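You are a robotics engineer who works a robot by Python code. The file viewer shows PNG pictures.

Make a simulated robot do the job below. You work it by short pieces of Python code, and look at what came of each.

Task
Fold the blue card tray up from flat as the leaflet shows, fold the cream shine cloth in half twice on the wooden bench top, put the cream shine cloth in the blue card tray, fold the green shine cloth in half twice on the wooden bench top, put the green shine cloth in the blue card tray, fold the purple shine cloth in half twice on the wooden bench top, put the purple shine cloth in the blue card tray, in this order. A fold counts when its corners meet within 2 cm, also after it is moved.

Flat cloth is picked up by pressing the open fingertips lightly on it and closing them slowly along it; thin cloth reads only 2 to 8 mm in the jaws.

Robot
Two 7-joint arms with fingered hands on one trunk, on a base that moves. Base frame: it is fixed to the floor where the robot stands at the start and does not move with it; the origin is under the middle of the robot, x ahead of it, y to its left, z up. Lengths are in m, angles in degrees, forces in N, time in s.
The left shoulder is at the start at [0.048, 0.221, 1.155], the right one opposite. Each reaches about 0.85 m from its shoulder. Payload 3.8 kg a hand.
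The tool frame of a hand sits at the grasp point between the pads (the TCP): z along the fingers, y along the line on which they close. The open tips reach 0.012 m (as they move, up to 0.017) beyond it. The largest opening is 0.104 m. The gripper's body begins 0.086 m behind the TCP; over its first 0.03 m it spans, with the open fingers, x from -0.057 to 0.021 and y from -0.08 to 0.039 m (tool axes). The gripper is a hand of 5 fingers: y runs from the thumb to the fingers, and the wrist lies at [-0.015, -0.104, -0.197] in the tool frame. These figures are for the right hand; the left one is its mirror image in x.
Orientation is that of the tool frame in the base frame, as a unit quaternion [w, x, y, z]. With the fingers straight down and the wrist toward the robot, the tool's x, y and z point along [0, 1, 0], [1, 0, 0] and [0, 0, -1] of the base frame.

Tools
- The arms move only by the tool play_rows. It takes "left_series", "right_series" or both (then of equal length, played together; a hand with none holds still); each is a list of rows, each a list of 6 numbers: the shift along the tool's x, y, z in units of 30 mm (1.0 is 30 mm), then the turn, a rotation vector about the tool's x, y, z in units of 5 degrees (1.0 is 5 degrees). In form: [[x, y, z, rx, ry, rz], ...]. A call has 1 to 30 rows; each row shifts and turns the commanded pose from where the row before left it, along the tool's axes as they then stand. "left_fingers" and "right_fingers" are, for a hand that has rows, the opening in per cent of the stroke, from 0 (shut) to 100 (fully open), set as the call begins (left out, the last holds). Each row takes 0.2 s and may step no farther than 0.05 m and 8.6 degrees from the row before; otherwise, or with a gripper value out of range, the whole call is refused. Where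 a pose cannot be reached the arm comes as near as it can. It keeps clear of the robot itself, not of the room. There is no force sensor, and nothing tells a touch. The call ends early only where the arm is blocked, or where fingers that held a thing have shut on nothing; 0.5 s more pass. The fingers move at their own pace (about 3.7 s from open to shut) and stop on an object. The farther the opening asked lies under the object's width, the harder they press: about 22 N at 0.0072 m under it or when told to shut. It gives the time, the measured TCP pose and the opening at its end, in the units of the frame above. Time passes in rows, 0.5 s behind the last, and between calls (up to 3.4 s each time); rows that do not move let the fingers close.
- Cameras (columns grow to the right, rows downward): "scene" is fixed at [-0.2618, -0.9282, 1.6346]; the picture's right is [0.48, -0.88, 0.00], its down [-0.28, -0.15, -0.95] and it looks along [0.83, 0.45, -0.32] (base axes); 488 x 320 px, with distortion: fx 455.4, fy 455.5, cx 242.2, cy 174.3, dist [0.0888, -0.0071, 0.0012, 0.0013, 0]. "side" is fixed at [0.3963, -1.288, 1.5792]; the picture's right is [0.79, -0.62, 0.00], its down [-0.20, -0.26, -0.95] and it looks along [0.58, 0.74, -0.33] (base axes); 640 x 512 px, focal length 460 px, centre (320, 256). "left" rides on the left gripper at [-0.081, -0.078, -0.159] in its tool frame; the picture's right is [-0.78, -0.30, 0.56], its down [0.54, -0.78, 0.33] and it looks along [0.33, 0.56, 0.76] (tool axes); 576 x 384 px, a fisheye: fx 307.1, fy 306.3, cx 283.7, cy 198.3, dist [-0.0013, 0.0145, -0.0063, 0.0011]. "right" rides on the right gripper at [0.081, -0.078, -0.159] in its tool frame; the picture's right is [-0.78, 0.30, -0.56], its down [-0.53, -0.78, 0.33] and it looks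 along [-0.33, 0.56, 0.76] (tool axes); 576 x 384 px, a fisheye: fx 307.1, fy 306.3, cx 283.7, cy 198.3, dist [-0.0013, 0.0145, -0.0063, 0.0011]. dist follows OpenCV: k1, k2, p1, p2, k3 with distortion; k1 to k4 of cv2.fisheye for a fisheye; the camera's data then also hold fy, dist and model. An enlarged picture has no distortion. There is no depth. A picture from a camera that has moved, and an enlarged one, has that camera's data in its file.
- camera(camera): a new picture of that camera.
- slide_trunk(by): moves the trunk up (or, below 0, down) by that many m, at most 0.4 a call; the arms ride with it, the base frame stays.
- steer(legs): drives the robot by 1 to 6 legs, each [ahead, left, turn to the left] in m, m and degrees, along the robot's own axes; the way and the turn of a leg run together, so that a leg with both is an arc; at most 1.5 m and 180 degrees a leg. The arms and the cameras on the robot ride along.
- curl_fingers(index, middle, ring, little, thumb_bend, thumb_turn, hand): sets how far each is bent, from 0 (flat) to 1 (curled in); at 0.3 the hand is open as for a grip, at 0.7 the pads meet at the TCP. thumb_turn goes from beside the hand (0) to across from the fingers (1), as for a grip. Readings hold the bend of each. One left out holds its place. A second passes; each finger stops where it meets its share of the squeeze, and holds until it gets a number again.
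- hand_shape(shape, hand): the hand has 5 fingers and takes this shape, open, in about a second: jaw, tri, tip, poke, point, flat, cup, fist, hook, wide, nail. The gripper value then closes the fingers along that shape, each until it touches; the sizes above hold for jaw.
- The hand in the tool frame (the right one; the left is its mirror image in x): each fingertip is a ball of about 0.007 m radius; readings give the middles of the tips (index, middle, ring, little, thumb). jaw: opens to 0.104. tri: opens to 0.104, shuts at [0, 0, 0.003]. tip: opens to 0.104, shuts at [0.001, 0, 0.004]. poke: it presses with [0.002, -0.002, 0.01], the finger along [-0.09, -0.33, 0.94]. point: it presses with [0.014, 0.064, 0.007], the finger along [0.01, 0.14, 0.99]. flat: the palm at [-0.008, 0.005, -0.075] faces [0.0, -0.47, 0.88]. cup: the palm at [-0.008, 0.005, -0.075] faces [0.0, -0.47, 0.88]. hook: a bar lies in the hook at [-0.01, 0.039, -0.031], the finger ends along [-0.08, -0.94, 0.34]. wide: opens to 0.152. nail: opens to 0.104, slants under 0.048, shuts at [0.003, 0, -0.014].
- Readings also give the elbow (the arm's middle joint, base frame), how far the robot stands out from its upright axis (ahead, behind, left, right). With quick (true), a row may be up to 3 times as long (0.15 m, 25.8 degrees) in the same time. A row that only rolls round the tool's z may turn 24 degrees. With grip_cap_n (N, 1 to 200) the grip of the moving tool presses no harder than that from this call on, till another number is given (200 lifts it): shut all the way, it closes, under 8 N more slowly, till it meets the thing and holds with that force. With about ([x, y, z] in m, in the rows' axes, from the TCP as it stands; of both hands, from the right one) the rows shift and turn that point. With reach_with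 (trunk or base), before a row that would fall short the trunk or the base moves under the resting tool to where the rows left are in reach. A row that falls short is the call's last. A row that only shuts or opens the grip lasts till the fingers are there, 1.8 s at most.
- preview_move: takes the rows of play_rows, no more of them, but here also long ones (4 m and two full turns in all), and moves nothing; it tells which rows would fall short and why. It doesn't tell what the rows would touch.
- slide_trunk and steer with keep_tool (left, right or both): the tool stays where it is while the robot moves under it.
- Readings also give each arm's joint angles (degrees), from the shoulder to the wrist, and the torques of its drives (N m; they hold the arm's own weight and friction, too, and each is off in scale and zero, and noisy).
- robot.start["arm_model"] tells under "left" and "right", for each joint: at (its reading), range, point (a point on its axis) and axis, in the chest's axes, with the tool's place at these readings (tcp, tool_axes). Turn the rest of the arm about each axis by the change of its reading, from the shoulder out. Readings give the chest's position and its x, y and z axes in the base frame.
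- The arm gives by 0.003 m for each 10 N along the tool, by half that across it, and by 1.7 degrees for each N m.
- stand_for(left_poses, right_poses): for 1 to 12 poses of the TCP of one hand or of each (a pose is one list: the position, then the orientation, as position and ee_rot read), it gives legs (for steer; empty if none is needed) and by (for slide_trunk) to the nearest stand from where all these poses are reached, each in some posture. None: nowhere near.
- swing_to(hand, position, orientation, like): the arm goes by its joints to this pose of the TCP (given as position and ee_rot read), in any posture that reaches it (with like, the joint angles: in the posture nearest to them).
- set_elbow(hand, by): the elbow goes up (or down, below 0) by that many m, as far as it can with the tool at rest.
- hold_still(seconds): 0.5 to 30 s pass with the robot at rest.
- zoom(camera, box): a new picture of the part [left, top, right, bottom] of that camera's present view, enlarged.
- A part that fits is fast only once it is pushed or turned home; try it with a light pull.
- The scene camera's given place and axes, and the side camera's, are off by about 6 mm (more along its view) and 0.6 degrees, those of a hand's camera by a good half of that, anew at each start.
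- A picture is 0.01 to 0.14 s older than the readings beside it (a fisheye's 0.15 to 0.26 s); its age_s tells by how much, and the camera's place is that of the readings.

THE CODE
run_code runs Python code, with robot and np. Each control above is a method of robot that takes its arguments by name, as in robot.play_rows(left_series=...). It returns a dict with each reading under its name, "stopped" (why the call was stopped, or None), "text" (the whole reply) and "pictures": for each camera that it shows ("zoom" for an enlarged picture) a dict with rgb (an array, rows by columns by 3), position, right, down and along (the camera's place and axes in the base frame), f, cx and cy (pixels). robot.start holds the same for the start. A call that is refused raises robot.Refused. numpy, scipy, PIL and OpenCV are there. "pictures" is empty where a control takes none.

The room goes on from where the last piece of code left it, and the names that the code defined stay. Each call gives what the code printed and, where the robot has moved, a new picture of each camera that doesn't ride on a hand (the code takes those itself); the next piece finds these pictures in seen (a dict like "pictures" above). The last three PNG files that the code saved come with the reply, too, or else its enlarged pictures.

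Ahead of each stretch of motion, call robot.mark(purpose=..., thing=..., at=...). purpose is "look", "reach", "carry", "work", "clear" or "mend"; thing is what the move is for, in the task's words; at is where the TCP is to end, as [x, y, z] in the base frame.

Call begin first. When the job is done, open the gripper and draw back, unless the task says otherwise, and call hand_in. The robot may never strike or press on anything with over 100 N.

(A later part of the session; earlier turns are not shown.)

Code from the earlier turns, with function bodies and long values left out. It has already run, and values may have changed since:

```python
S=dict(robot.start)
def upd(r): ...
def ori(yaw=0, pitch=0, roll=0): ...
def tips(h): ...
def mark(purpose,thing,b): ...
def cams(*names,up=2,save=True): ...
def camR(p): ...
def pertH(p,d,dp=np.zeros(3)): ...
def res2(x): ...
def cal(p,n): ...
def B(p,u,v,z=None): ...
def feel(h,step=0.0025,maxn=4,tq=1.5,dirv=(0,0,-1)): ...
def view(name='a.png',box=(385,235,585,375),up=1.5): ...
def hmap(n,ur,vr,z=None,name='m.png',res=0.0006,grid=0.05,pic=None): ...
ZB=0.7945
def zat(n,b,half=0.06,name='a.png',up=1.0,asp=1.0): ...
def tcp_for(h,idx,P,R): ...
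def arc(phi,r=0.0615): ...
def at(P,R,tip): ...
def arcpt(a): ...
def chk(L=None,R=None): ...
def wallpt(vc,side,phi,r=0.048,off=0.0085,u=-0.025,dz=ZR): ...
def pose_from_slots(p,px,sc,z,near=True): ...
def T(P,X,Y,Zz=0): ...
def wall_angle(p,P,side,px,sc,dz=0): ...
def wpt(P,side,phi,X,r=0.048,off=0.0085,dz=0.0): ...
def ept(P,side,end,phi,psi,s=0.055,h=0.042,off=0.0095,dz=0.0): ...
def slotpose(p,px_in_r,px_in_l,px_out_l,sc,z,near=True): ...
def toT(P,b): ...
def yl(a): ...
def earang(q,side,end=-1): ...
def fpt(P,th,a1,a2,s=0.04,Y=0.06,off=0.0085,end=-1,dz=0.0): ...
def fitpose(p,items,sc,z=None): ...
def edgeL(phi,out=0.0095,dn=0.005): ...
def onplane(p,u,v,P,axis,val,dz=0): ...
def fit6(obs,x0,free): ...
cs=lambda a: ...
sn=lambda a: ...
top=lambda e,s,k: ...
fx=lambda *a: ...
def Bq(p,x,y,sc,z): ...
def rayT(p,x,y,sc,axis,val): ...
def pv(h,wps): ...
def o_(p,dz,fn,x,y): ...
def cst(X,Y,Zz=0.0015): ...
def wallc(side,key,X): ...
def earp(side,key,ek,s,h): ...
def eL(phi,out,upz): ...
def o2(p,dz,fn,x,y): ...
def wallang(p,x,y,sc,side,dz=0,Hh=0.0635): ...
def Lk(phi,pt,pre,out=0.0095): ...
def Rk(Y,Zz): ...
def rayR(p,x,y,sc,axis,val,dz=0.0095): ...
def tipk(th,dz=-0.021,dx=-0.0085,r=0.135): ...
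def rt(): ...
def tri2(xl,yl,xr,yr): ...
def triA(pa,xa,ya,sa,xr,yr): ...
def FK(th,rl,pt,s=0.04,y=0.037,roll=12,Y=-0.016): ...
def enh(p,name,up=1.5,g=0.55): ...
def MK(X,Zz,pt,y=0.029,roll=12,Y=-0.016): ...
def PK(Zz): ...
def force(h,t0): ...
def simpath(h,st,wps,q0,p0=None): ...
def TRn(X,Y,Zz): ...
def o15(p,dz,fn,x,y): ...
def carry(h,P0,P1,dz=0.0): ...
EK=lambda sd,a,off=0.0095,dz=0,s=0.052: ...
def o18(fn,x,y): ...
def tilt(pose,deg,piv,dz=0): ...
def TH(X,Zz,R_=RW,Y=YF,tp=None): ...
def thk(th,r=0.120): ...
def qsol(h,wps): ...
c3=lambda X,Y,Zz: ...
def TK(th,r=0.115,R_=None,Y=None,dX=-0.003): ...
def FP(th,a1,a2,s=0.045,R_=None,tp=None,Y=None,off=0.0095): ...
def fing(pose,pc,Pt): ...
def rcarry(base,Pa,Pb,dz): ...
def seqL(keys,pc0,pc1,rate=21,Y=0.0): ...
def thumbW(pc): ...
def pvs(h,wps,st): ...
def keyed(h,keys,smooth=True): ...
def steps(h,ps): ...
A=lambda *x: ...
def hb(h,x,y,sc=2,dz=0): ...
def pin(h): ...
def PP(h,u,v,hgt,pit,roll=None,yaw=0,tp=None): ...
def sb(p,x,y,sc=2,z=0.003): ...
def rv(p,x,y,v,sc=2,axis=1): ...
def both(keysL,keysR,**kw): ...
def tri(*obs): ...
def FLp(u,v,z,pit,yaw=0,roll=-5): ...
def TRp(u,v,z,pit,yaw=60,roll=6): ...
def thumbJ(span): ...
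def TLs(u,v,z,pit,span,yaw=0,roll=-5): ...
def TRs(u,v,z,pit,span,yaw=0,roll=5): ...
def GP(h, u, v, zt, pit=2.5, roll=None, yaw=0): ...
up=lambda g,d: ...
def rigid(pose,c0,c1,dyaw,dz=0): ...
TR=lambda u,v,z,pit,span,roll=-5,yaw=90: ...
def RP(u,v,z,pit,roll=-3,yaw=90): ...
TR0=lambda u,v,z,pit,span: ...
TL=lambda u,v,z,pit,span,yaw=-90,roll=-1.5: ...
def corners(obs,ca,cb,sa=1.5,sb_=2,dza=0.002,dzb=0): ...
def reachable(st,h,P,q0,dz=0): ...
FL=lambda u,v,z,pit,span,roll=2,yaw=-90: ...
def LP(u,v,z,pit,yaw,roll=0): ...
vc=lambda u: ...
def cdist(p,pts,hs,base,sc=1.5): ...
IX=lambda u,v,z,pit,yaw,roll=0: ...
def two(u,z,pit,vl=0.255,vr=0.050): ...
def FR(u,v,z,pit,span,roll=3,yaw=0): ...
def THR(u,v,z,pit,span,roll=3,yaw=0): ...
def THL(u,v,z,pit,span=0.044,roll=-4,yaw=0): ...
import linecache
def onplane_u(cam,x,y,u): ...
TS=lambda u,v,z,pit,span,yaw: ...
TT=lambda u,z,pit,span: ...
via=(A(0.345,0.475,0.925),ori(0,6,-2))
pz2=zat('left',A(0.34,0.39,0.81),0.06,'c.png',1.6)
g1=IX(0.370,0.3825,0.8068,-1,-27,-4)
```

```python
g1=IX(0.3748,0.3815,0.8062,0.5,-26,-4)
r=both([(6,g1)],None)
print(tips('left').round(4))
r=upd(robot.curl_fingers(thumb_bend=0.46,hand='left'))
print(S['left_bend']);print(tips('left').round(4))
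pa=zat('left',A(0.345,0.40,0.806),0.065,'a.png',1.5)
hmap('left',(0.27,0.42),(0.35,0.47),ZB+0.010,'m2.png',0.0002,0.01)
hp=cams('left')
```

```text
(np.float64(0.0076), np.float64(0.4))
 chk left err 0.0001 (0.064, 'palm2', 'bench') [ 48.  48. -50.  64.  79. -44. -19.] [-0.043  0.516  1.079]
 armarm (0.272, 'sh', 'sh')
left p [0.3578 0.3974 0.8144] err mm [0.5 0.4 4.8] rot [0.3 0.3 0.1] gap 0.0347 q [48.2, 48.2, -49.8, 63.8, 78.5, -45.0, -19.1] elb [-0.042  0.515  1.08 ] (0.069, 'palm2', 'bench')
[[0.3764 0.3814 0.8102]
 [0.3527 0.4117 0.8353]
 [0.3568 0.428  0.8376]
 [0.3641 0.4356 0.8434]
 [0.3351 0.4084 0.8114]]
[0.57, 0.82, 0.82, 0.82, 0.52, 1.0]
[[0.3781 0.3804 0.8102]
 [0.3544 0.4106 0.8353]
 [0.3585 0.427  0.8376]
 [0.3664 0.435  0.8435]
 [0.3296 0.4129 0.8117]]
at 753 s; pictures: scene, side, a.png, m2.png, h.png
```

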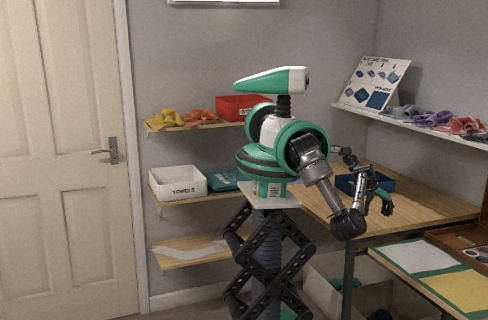

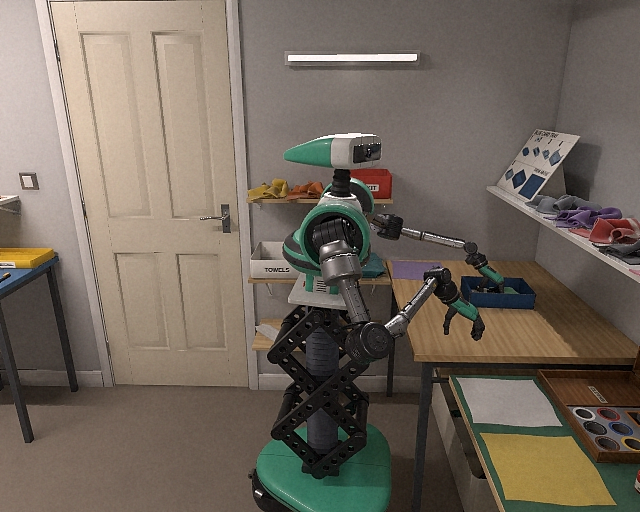

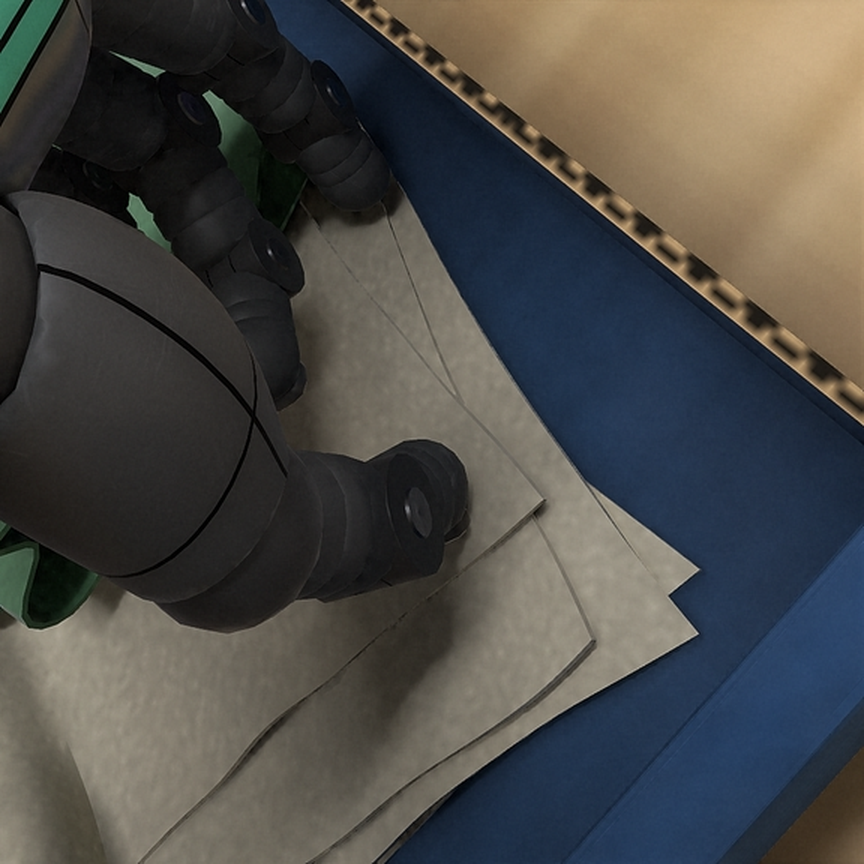

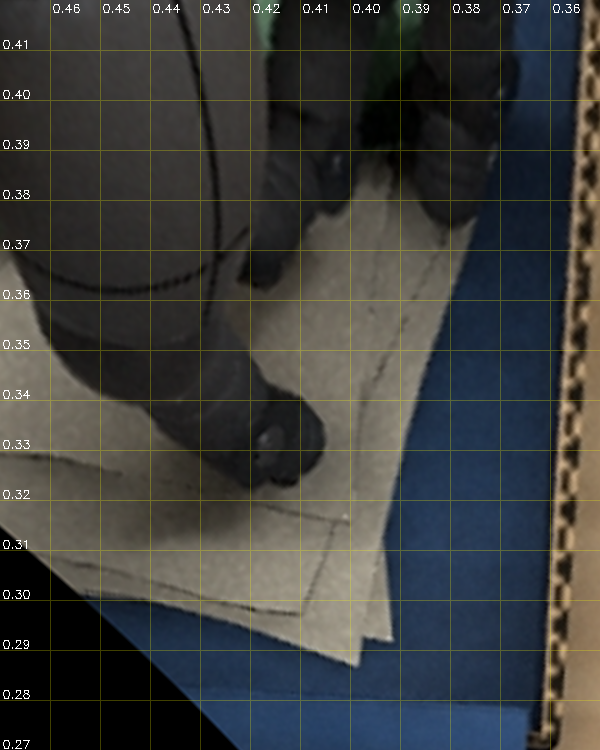

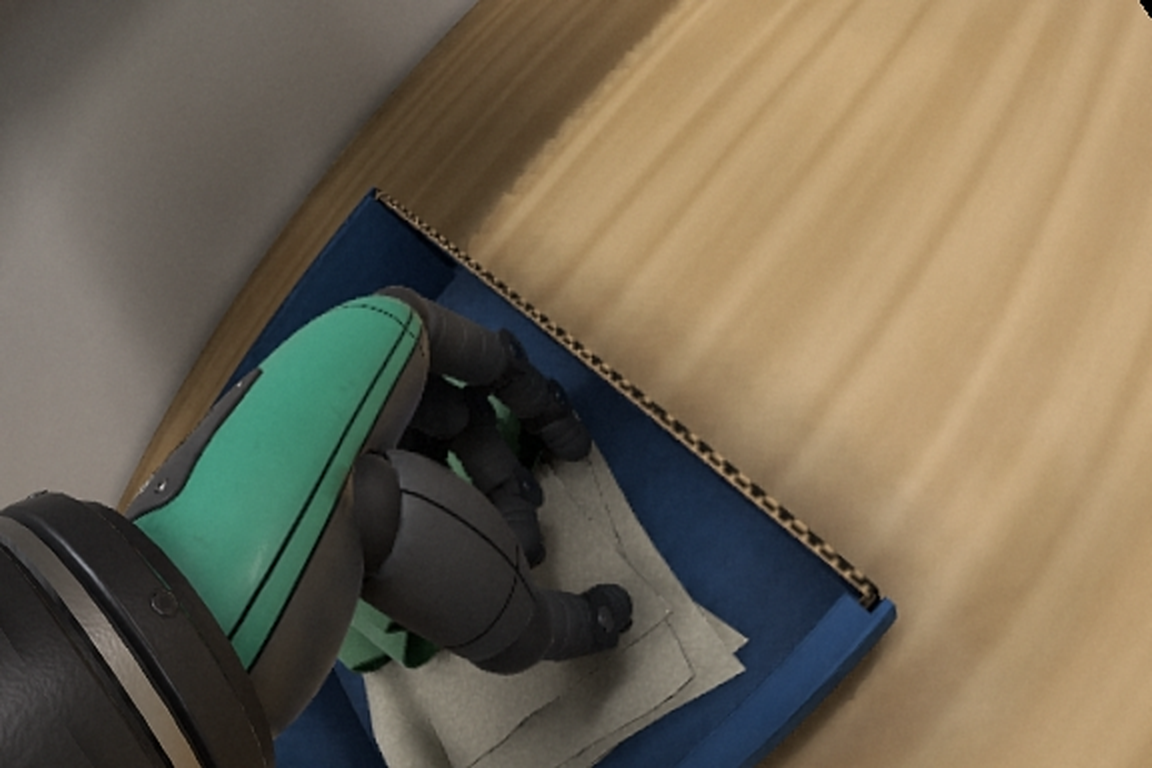

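```python
g2=IX(0.3748,0.3815,0.8068,-1.6,-24.5,-4)
r=both([(3,g2)],None)
print(S['left_bend']);print(tips('left').round(4))
pa=zat('left',A(0.345,0.40,0.806),0.065,'a.png',1.5)
hmap('left',(0.27,0.42),(0.35,0.47),ZB+0.010,'m2.png',0.0002,0.01)
```

```text
(np.float64(0.0007), np.float64(1.1))
 chk left err 0.0 (0.064, 'palm2', 'bench') [ 49.  48. -51.  63.  76. -46. -16.] [-0.039  0.513  1.081]
 armarm (0.272, 'sh', 'sh')
left p [0.3584 0.3963 0.8139] err mm [ 1.4 -0.2  2.9] rot [-0.1 -0.1 -0.1] gap 0.0452 q [49.3, 47.6, -50.7, 63.5, 76.3, -46.4, -15.8] elb [-0.038  0.513  1.082] (0.068, 'palm2', 'bench')
[0.57, 0.82, 0.82, 0.82, 0.5, 1.0]
[[0.3773 0.3809 0.809 ]
 [0.3535 0.4103 0.8351]
 [0.3573 0.4267 0.8374]
 [0.3652 0.4349 0.8432]
 [0.3267 0.4134 0.8116]]
at 753 s; pictures: scene, side, a.png, m2.png
```

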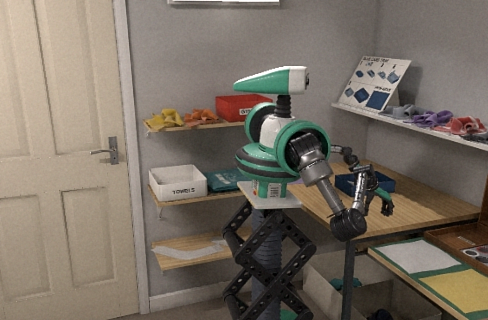

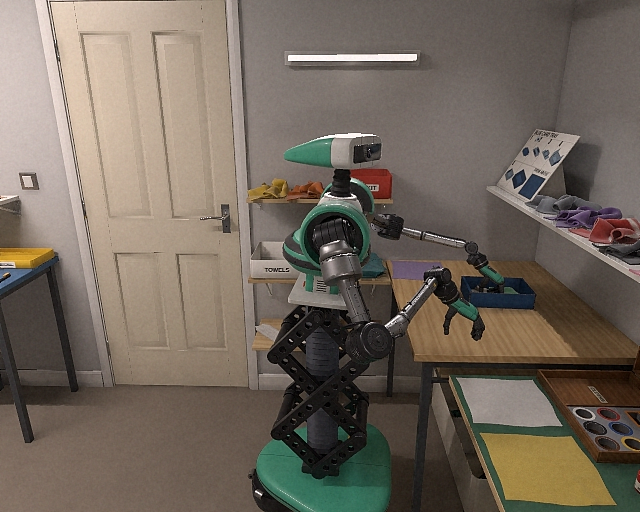

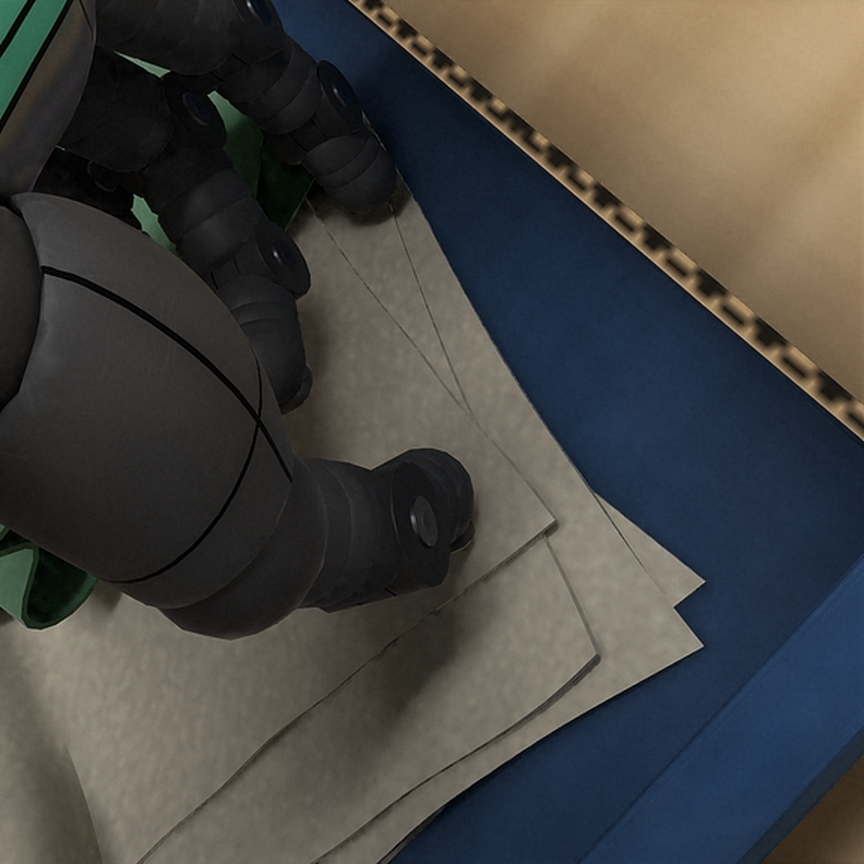

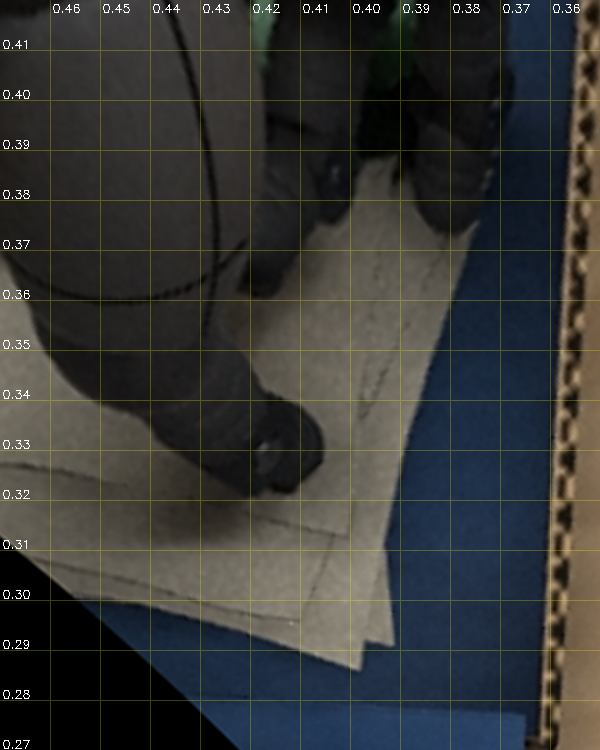

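```python
g2=IX(0.3748,0.3815,0.8066,-2.6,-21,-4)
r=both([(3,g2)],None)
r=upd(robot.curl_fingers(thumb_bend=0.39,hand='left'))
print(S['left_bend']);print(tips('left').round(4))
pa=zat('left',A(0.345,0.40,0.806),0.065,'a.png',1.5)
hmap('left',(0.27,0.42),(0.35,0.47),ZB+0.010,'m2.png',0.0002,0.01)
```

```text
(np.float64(0.0006), np.float64(1.6))
 chk left err 0.0 (0.065, 'palm2', 'bench') [ 49.  48. -52.  65.  73. -46.  -9.] [-0.039  0.514  1.082]
 armarm (0.272, 'sh', 'sh')
left p [0.3577 0.3949 0.8139] err mm [ 1.4 -0.5  2.7] rot [-0.1 -0.3  0.2] gap 0.0469 q [49.3, 48.1, -51.5, 65.3, 72.3, -46.2, -8.4] elb [-0.039  0.515  1.082] (0.068, 'palm2', 'bench')
[0.57, 0.82, 0.82, 0.82, 0.4, 1.0]
[[0.3772 0.3809 0.8088]
 [0.3519 0.4086 0.8353]
 [0.3547 0.4252 0.8377]
 [0.3621 0.4339 0.8434]
 [0.3144 0.4152 0.8125]]
at 755 s; pictures: scene, side, a.png, m2.png
```

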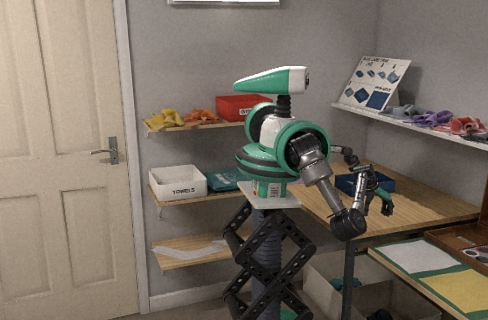

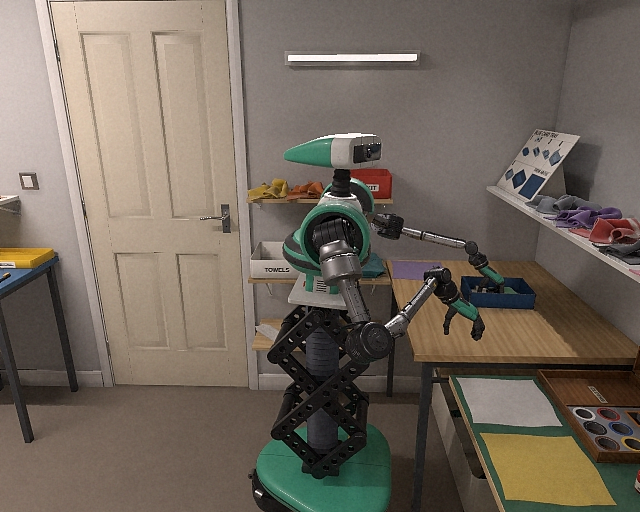

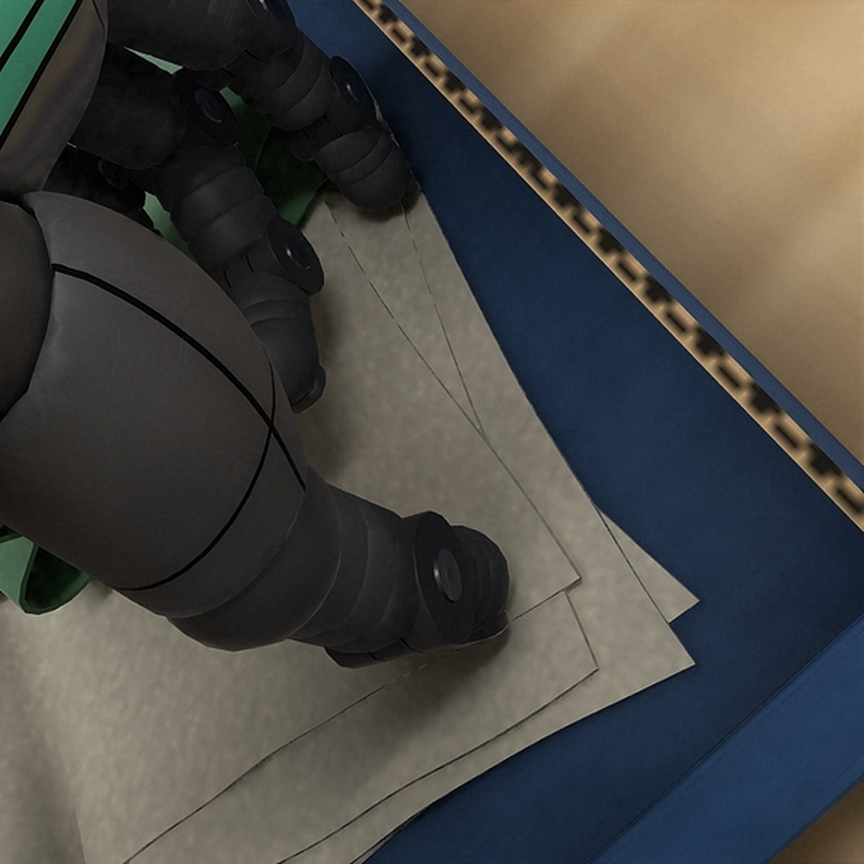

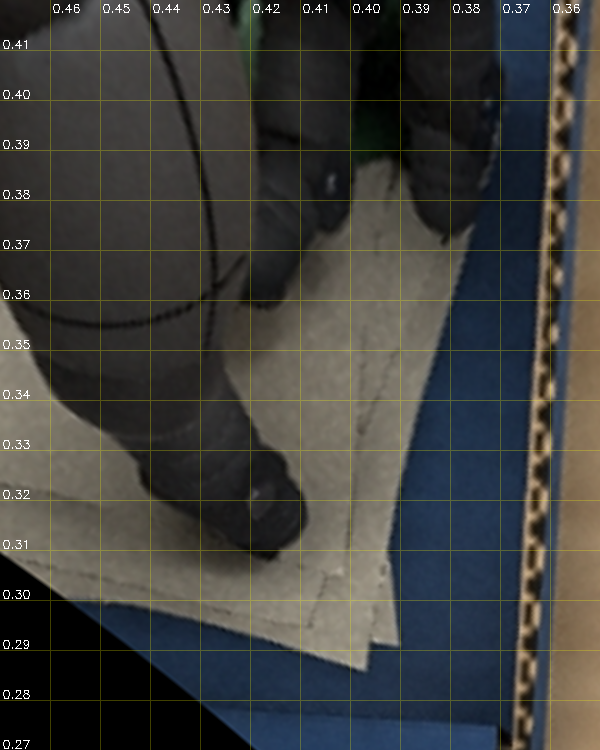

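```python
g2=IX(0.3748,0.3815,0.8064,-1.7,-18.5,-4)
r=both([(2,g2)],None)
r=upd(robot.curl_fingers(thumb_bend=0.29,hand='left'))
print(S['left_bend']);print(tips('left').round(4))
pa=zat('left',A(0.33,0.40,0.806),0.06,'a.png',1.5)
hmap('left',(0.27,0.42),(0.35,0.47),ZB+0.010,'m2.png',0.0002,0.01)
hp=cams('left')
```

```text
(np.float64(0.0006), np.float64(1.3))
 chk left err 0.0 (0.065, 'palm2', 'bench') [ 48.  49. -52.  67.  70. -45.  -4.] [-0.044  0.518  1.081]
 armarm (0.272, 'sh', 'sh')
left p [0.357  0.3943 0.8136] err mm [ 1.4 -0.2  3. ] rot [ 0.  -0.3 -0.2] gap 0.0564 q [48.3, 49.0, -51.6, 67.4, 69.9, -44.7, -3.9] elb [-0.043  0.519  1.082] (0.068, 'palm2', 'bench')
[0.57, 0.82, 0.82, 0.82, 0.35, 1.0]
[[0.3774 0.3807 0.8085]
 [0.3507 0.4075 0.8344]
 [0.3527 0.4242 0.8368]
 [0.3597 0.4332 0.8425]
 [0.3029 0.4191 0.8141]]
at 757 s; pictures: scene, side, a.png, m2.png, h.png
```

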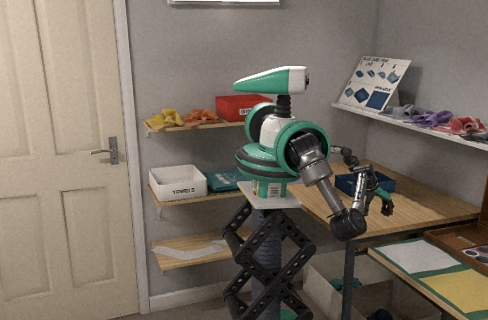

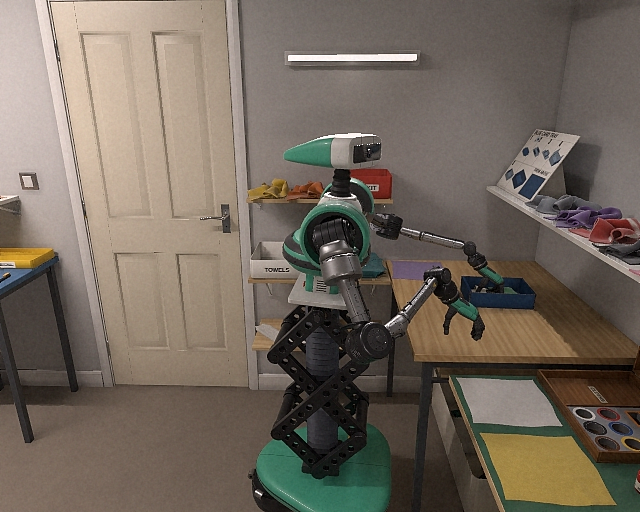

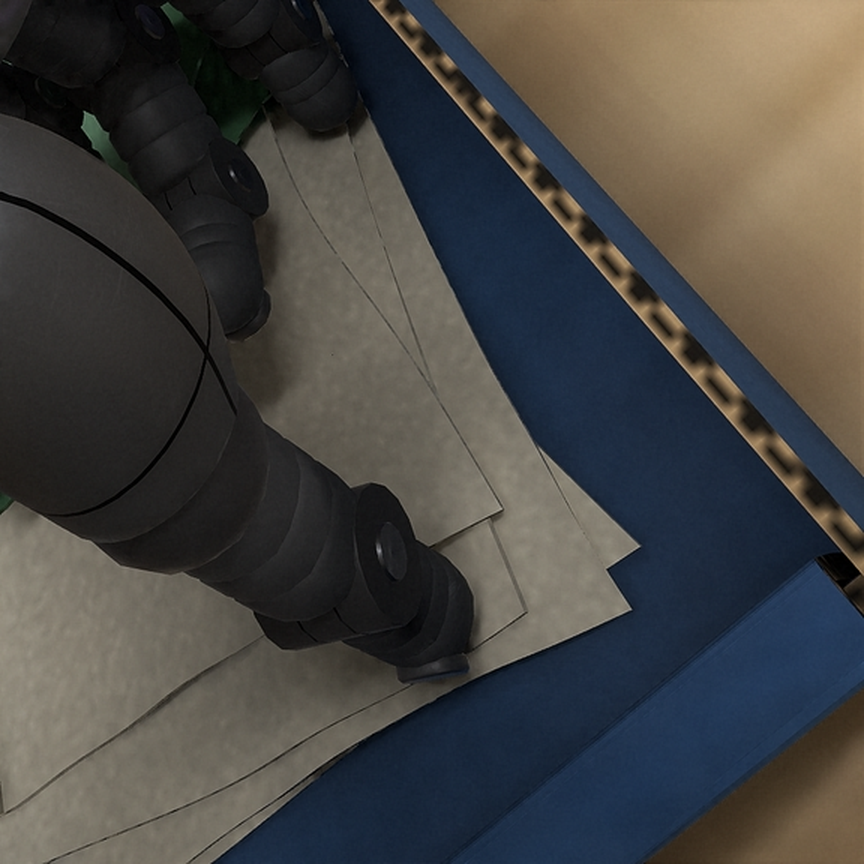

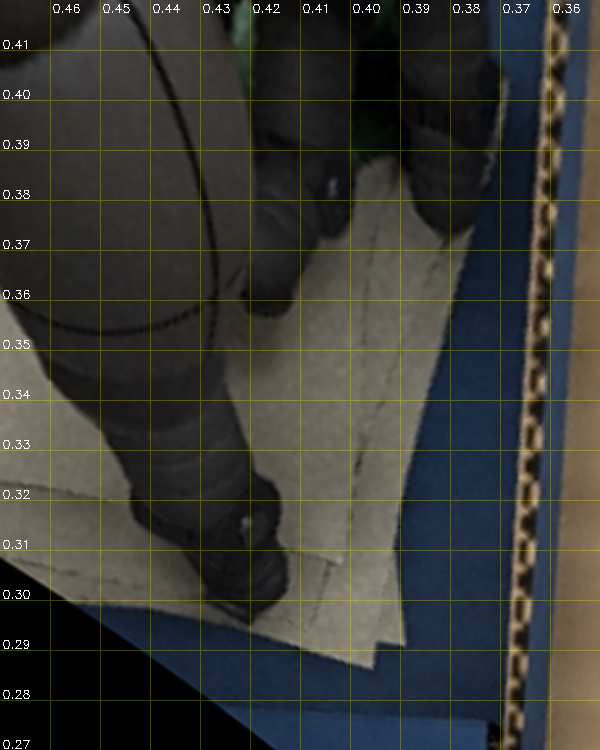

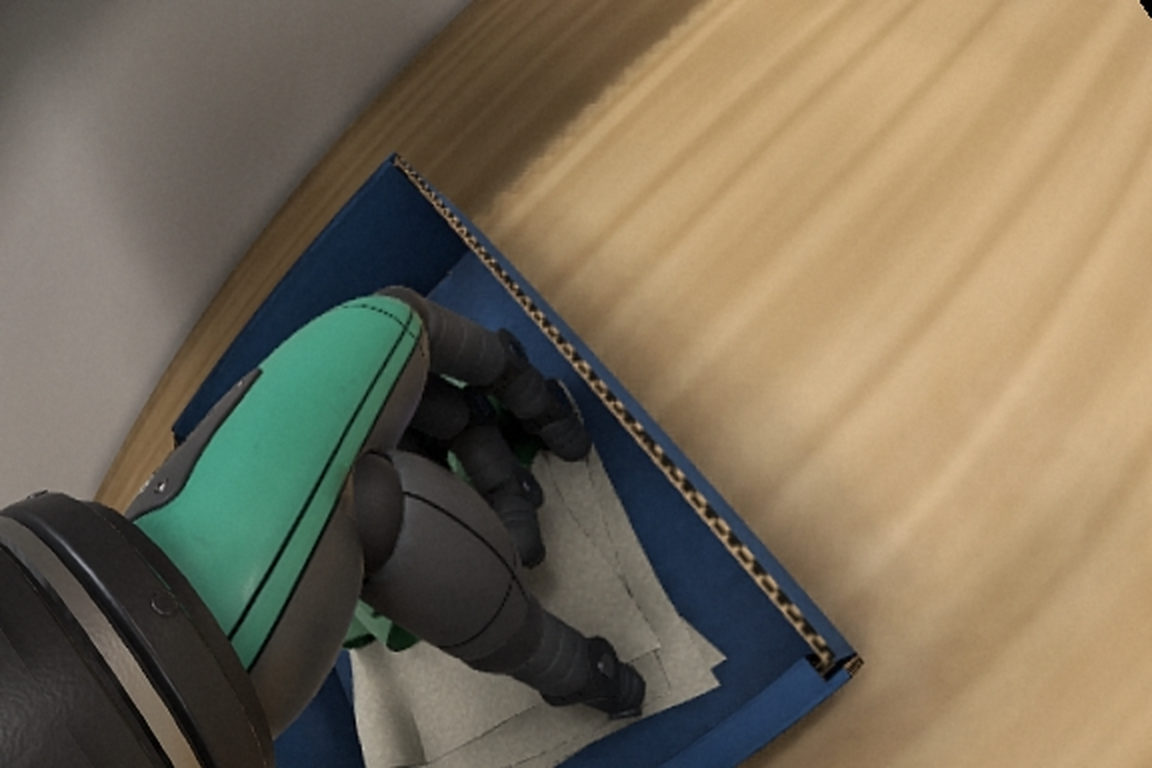

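```python
r=both([(2,IX(0.3748,0.3815,0.8064,-7.5,-21,-4))],None)
r=upd(robot.curl_fingers(thumb_bend=0.60,hand='left'))
r=both([(3,IX(0.3748,0.3815,0.8064,-1.3,-24,-4))],None)
print(S['left_bend']);print(tips('left').round(4))
hmap('left',(0.27,0.42),(0.35,0.47),ZB+0.010,'m1.png',0.0002,0.01)
r=upd(robot.curl_fingers(thumb_bend=0.45,hand='left'))
print(S['left_bend']);print(tips('left').round(4))
pa=zat('left',A(0.33,0.40,0.806),0.06,'a.png',1.5)
hmap('left',(0.27,0.42),(0.35,0.47),ZB+0.010,'m2.png',0.0002,0.01)
```

```text
(np.float64(0.0013), np.float64(3.2))
 chk left err 0.0 (0.065, 'palm2', 'bench') [ 53.  45. -53.  60.  72. -52.  -9.] [-0.025  0.501  1.086]
 armarm (0.272, 'sh', 'sh')
left p [0.3584 0.3947 0.8156] err mm [ 1.7 -0.5  2.7] rot [-0.2 -0.2  0.3] gap 0.0696 q [52.9, 45.2, -52.6, 60.9, 71.6, -52.2, -8.6] elb [-0.025  0.502  1.086] (0.069, 'palm2', 'bench')
(np.float64(0.0011), np.float64(3.0))
 chk left err 0.0 (0.064, 'palm2', 'bench') [ 48.  48. -50.  64.  76. -46. -15.] [-0.04   0.513  1.08 ]
 armarm (0.272, 'sh', 'sh')
left p [0.3578 0.3963 0.8144] err mm [ 0.9 -0.   3.9] rot [0.1 0.  0.4] gap 0.03 q [48.7, 47.9, -50.2, 64.4, 75.0, -46.2, -14.0] elb [-0.04   0.515  1.081] (0.069, 'palm2', 'bench')
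[0.57, 0.82, 0.82, 0.82, 0.6, 1.0]
[[0.3771 0.3809 0.8105]
 [0.3526 0.4102 0.8356]
 [0.3561 0.4266 0.8379]
 [0.3639 0.435  0.8437]
 [0.3379 0.4038 0.8121]]
[0.58, 0.82, 0.82, 0.82, 0.48, 1.0]
[[0.3772 0.3813 0.8099]
 [0.3533 0.4099 0.8352]
 [0.3569 0.4263 0.8375]
 [0.3646 0.4346 0.8433]
 [0.3263 0.4125 0.8115]]
at 760 s; pictures: scene, side, m1.png, a.png, m2.png
```

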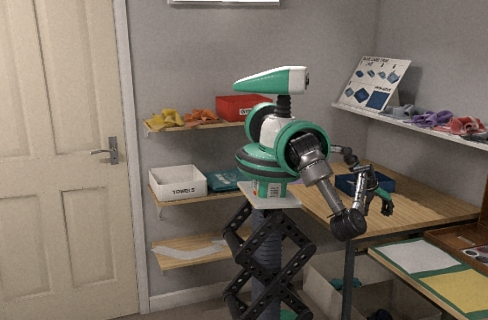

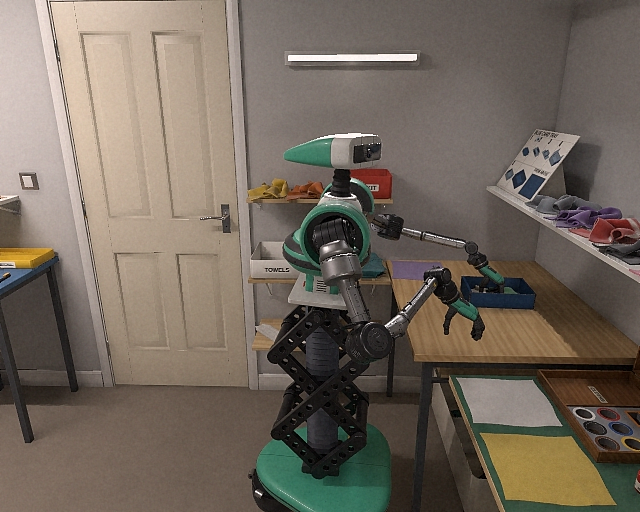

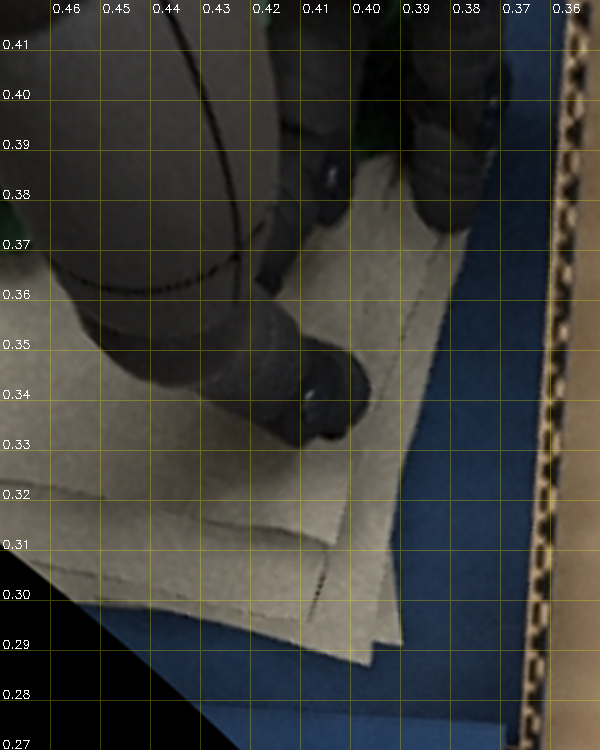

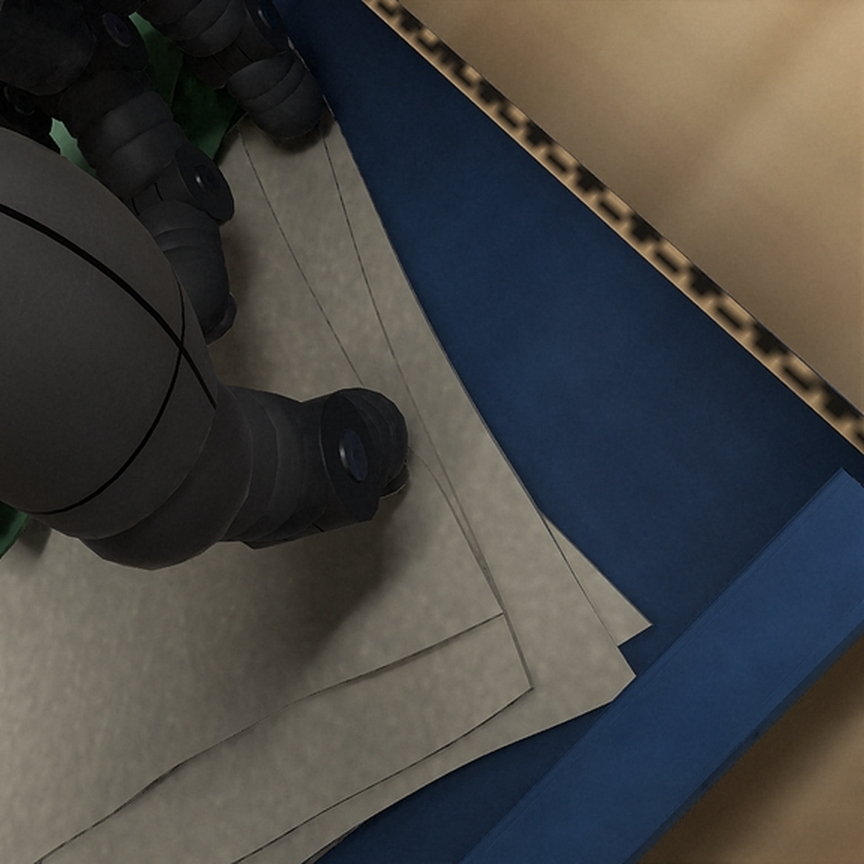

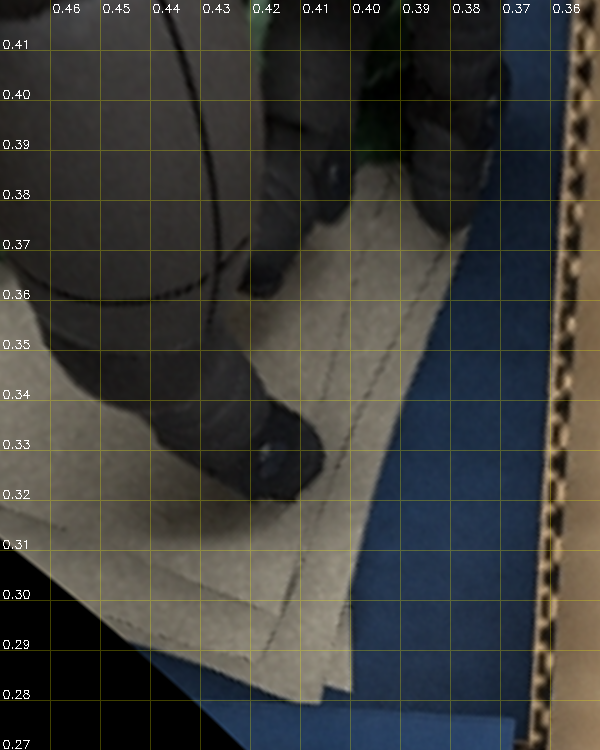

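```python
ft=np.array(S['left_fingertips'][4]);th=tips('left')[4]
TH=lambda u,v,z,pit,yaw,roll=-4: at(A(u,v,z),ori(yaw,pit,roll),ft)
k1=TH(th[0],th[1],0.8085,4,-24);k2=TH(th[0]+0.011,th[1]-0.009,0.8085,4,-24)
hov=TH(0.325,0.47,0.875,4,-8)
mark('mend','cream shine cloth',hov[0])
r=both([(2,k1),(6,k2),(9,up(k2,0.025)),(15,hov)],None)
hp=cams('left')
pz2=zat('left',A(0.31,0.40,0.805),0.04,'a.png',1.5)
hmap('left',(0.26,0.53),(0.34,0.55),ZB+0.010,'m2.png',0.0003,0.01)
```

```text
(np.float64(0.0193), np.float64(3.7))
 chk left err 0.0001 (0.053, 'elb', 'upper') [ 46.  60. -46.  77.  68. -43.   8.] [-0.075  0.56   1.111]
 armarm (0.272, 'sh', 'sh')
left p [0.3607 0.463  0.8816] err mm [0.7 0.1 0.7] rot [-0.   0.1 -0.1] gap 0.0492 q [46.6, 60.7, -47.4, 76.6, 68.3, -43.2, 8.0] elb [-0.074  0.56   1.113] (0.053, 'elb', 'upper')
at 764 s; pictures: scene, side, h.png, a.png, m2.png
```

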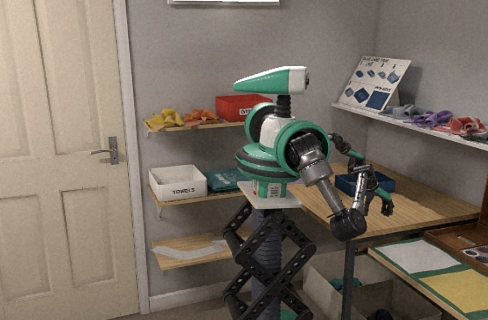

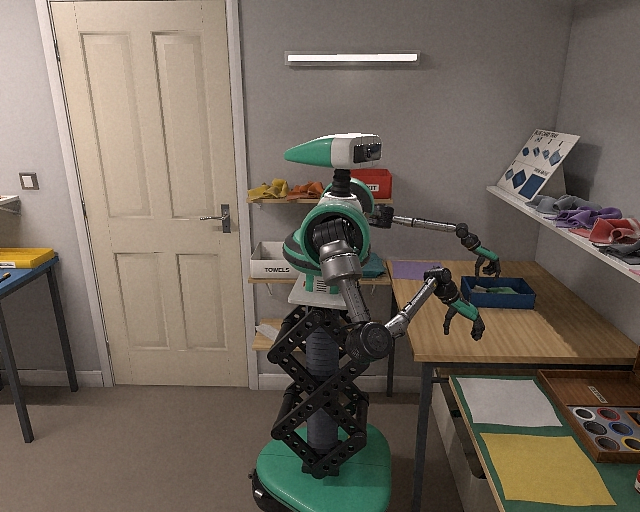

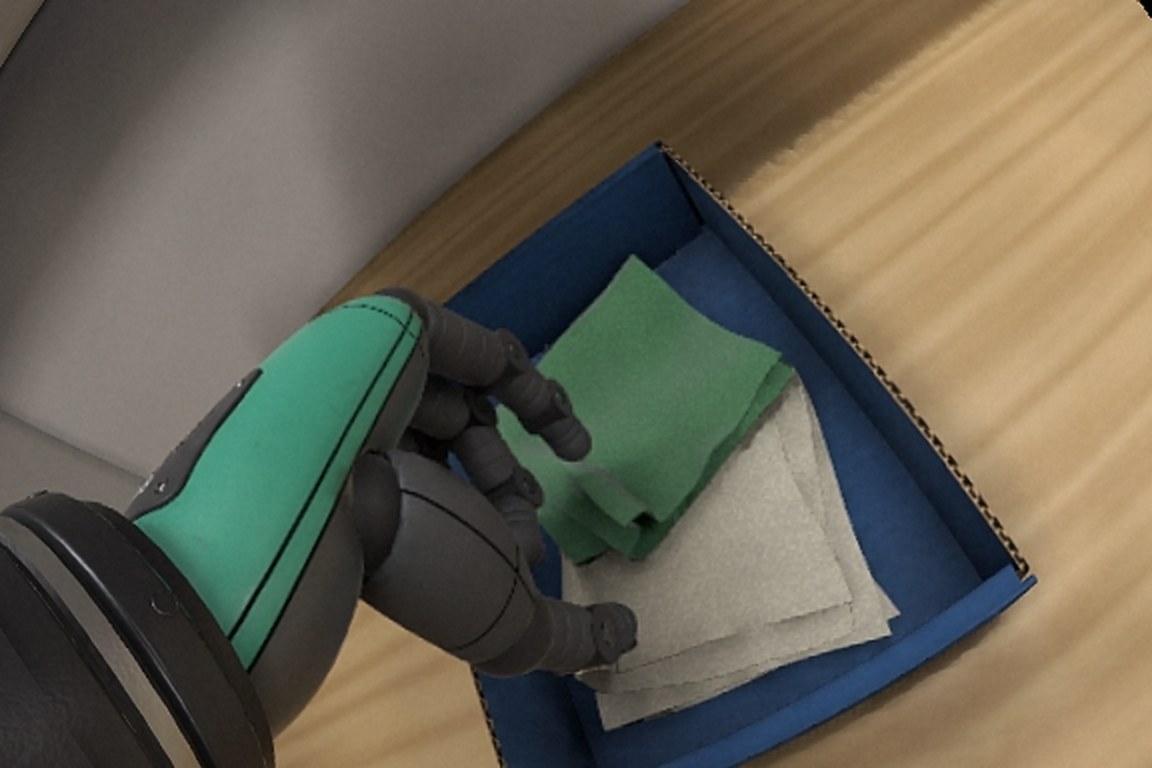

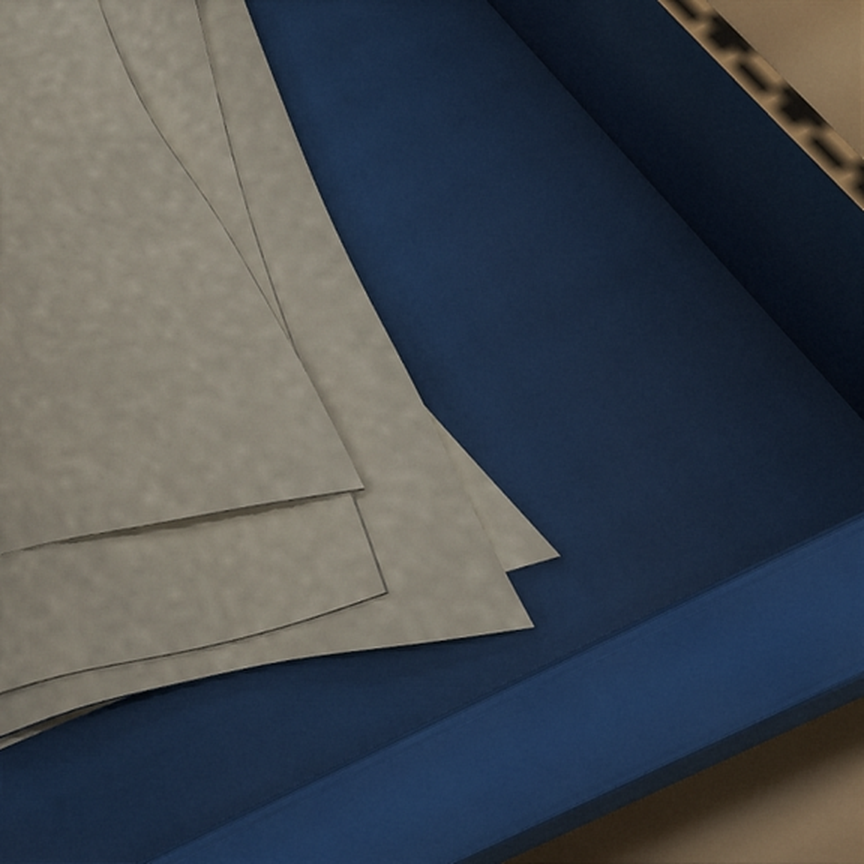

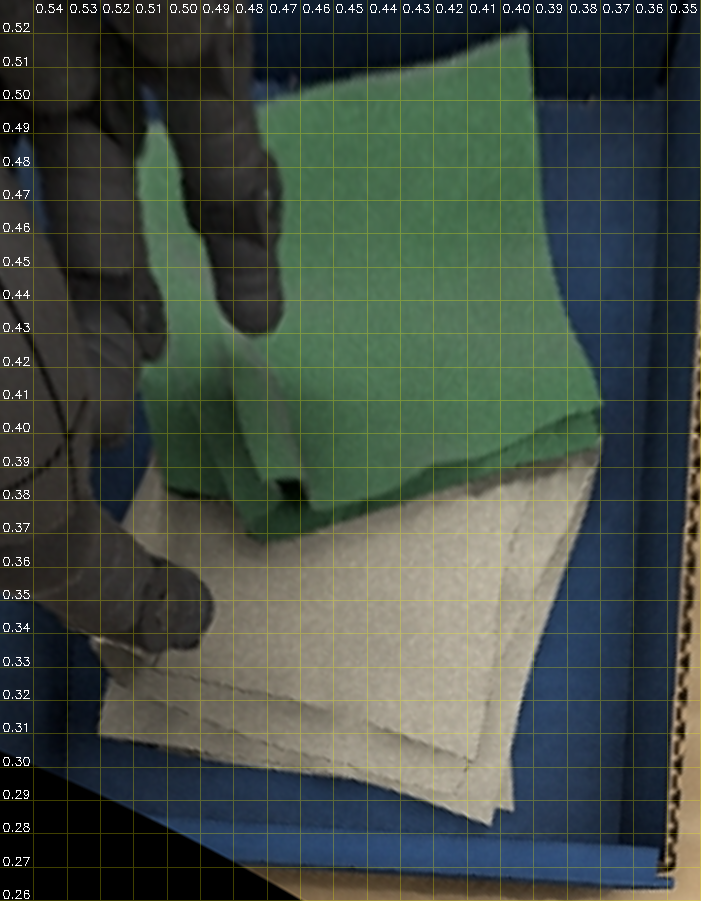

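```python
cdist(pz2,{'B1':(363,489),'B2':(386,592),'A2':(534,627),'A1':(560,555)},[0.0065,0.0045,0.0025,0.001],ZB+0.0045,sc=1.5)
pa=view('a.png',(465,275,515,305),1.5)
pl=zat('left',A(0.345,0.505,0.815),0.04,'b.png',1.3)
pg=zat('left',A(0.40,0.38,0.815),0.025,'c.png',1.3)
```

```text
B1 [0.3009 0.4081 0.8055]
B2 [0.2917 0.413  0.8035]
A2 [0.2823 0.4028 0.8015]
A1 [0.2868 0.3958 0.8   ]
{'B1B2': (0.0107, 0.0105), 'B1A2': (0.0198, 0.0194), 'B1A1': (0.0195, 0.0187), 'B2A2': (0.014, 0.0138), 'B2A1': (0.0182, 0.0178), 'A2A1': (0.0084, 0.0083)}
at 764 s; pictures: a.png, b.png, c.png
```

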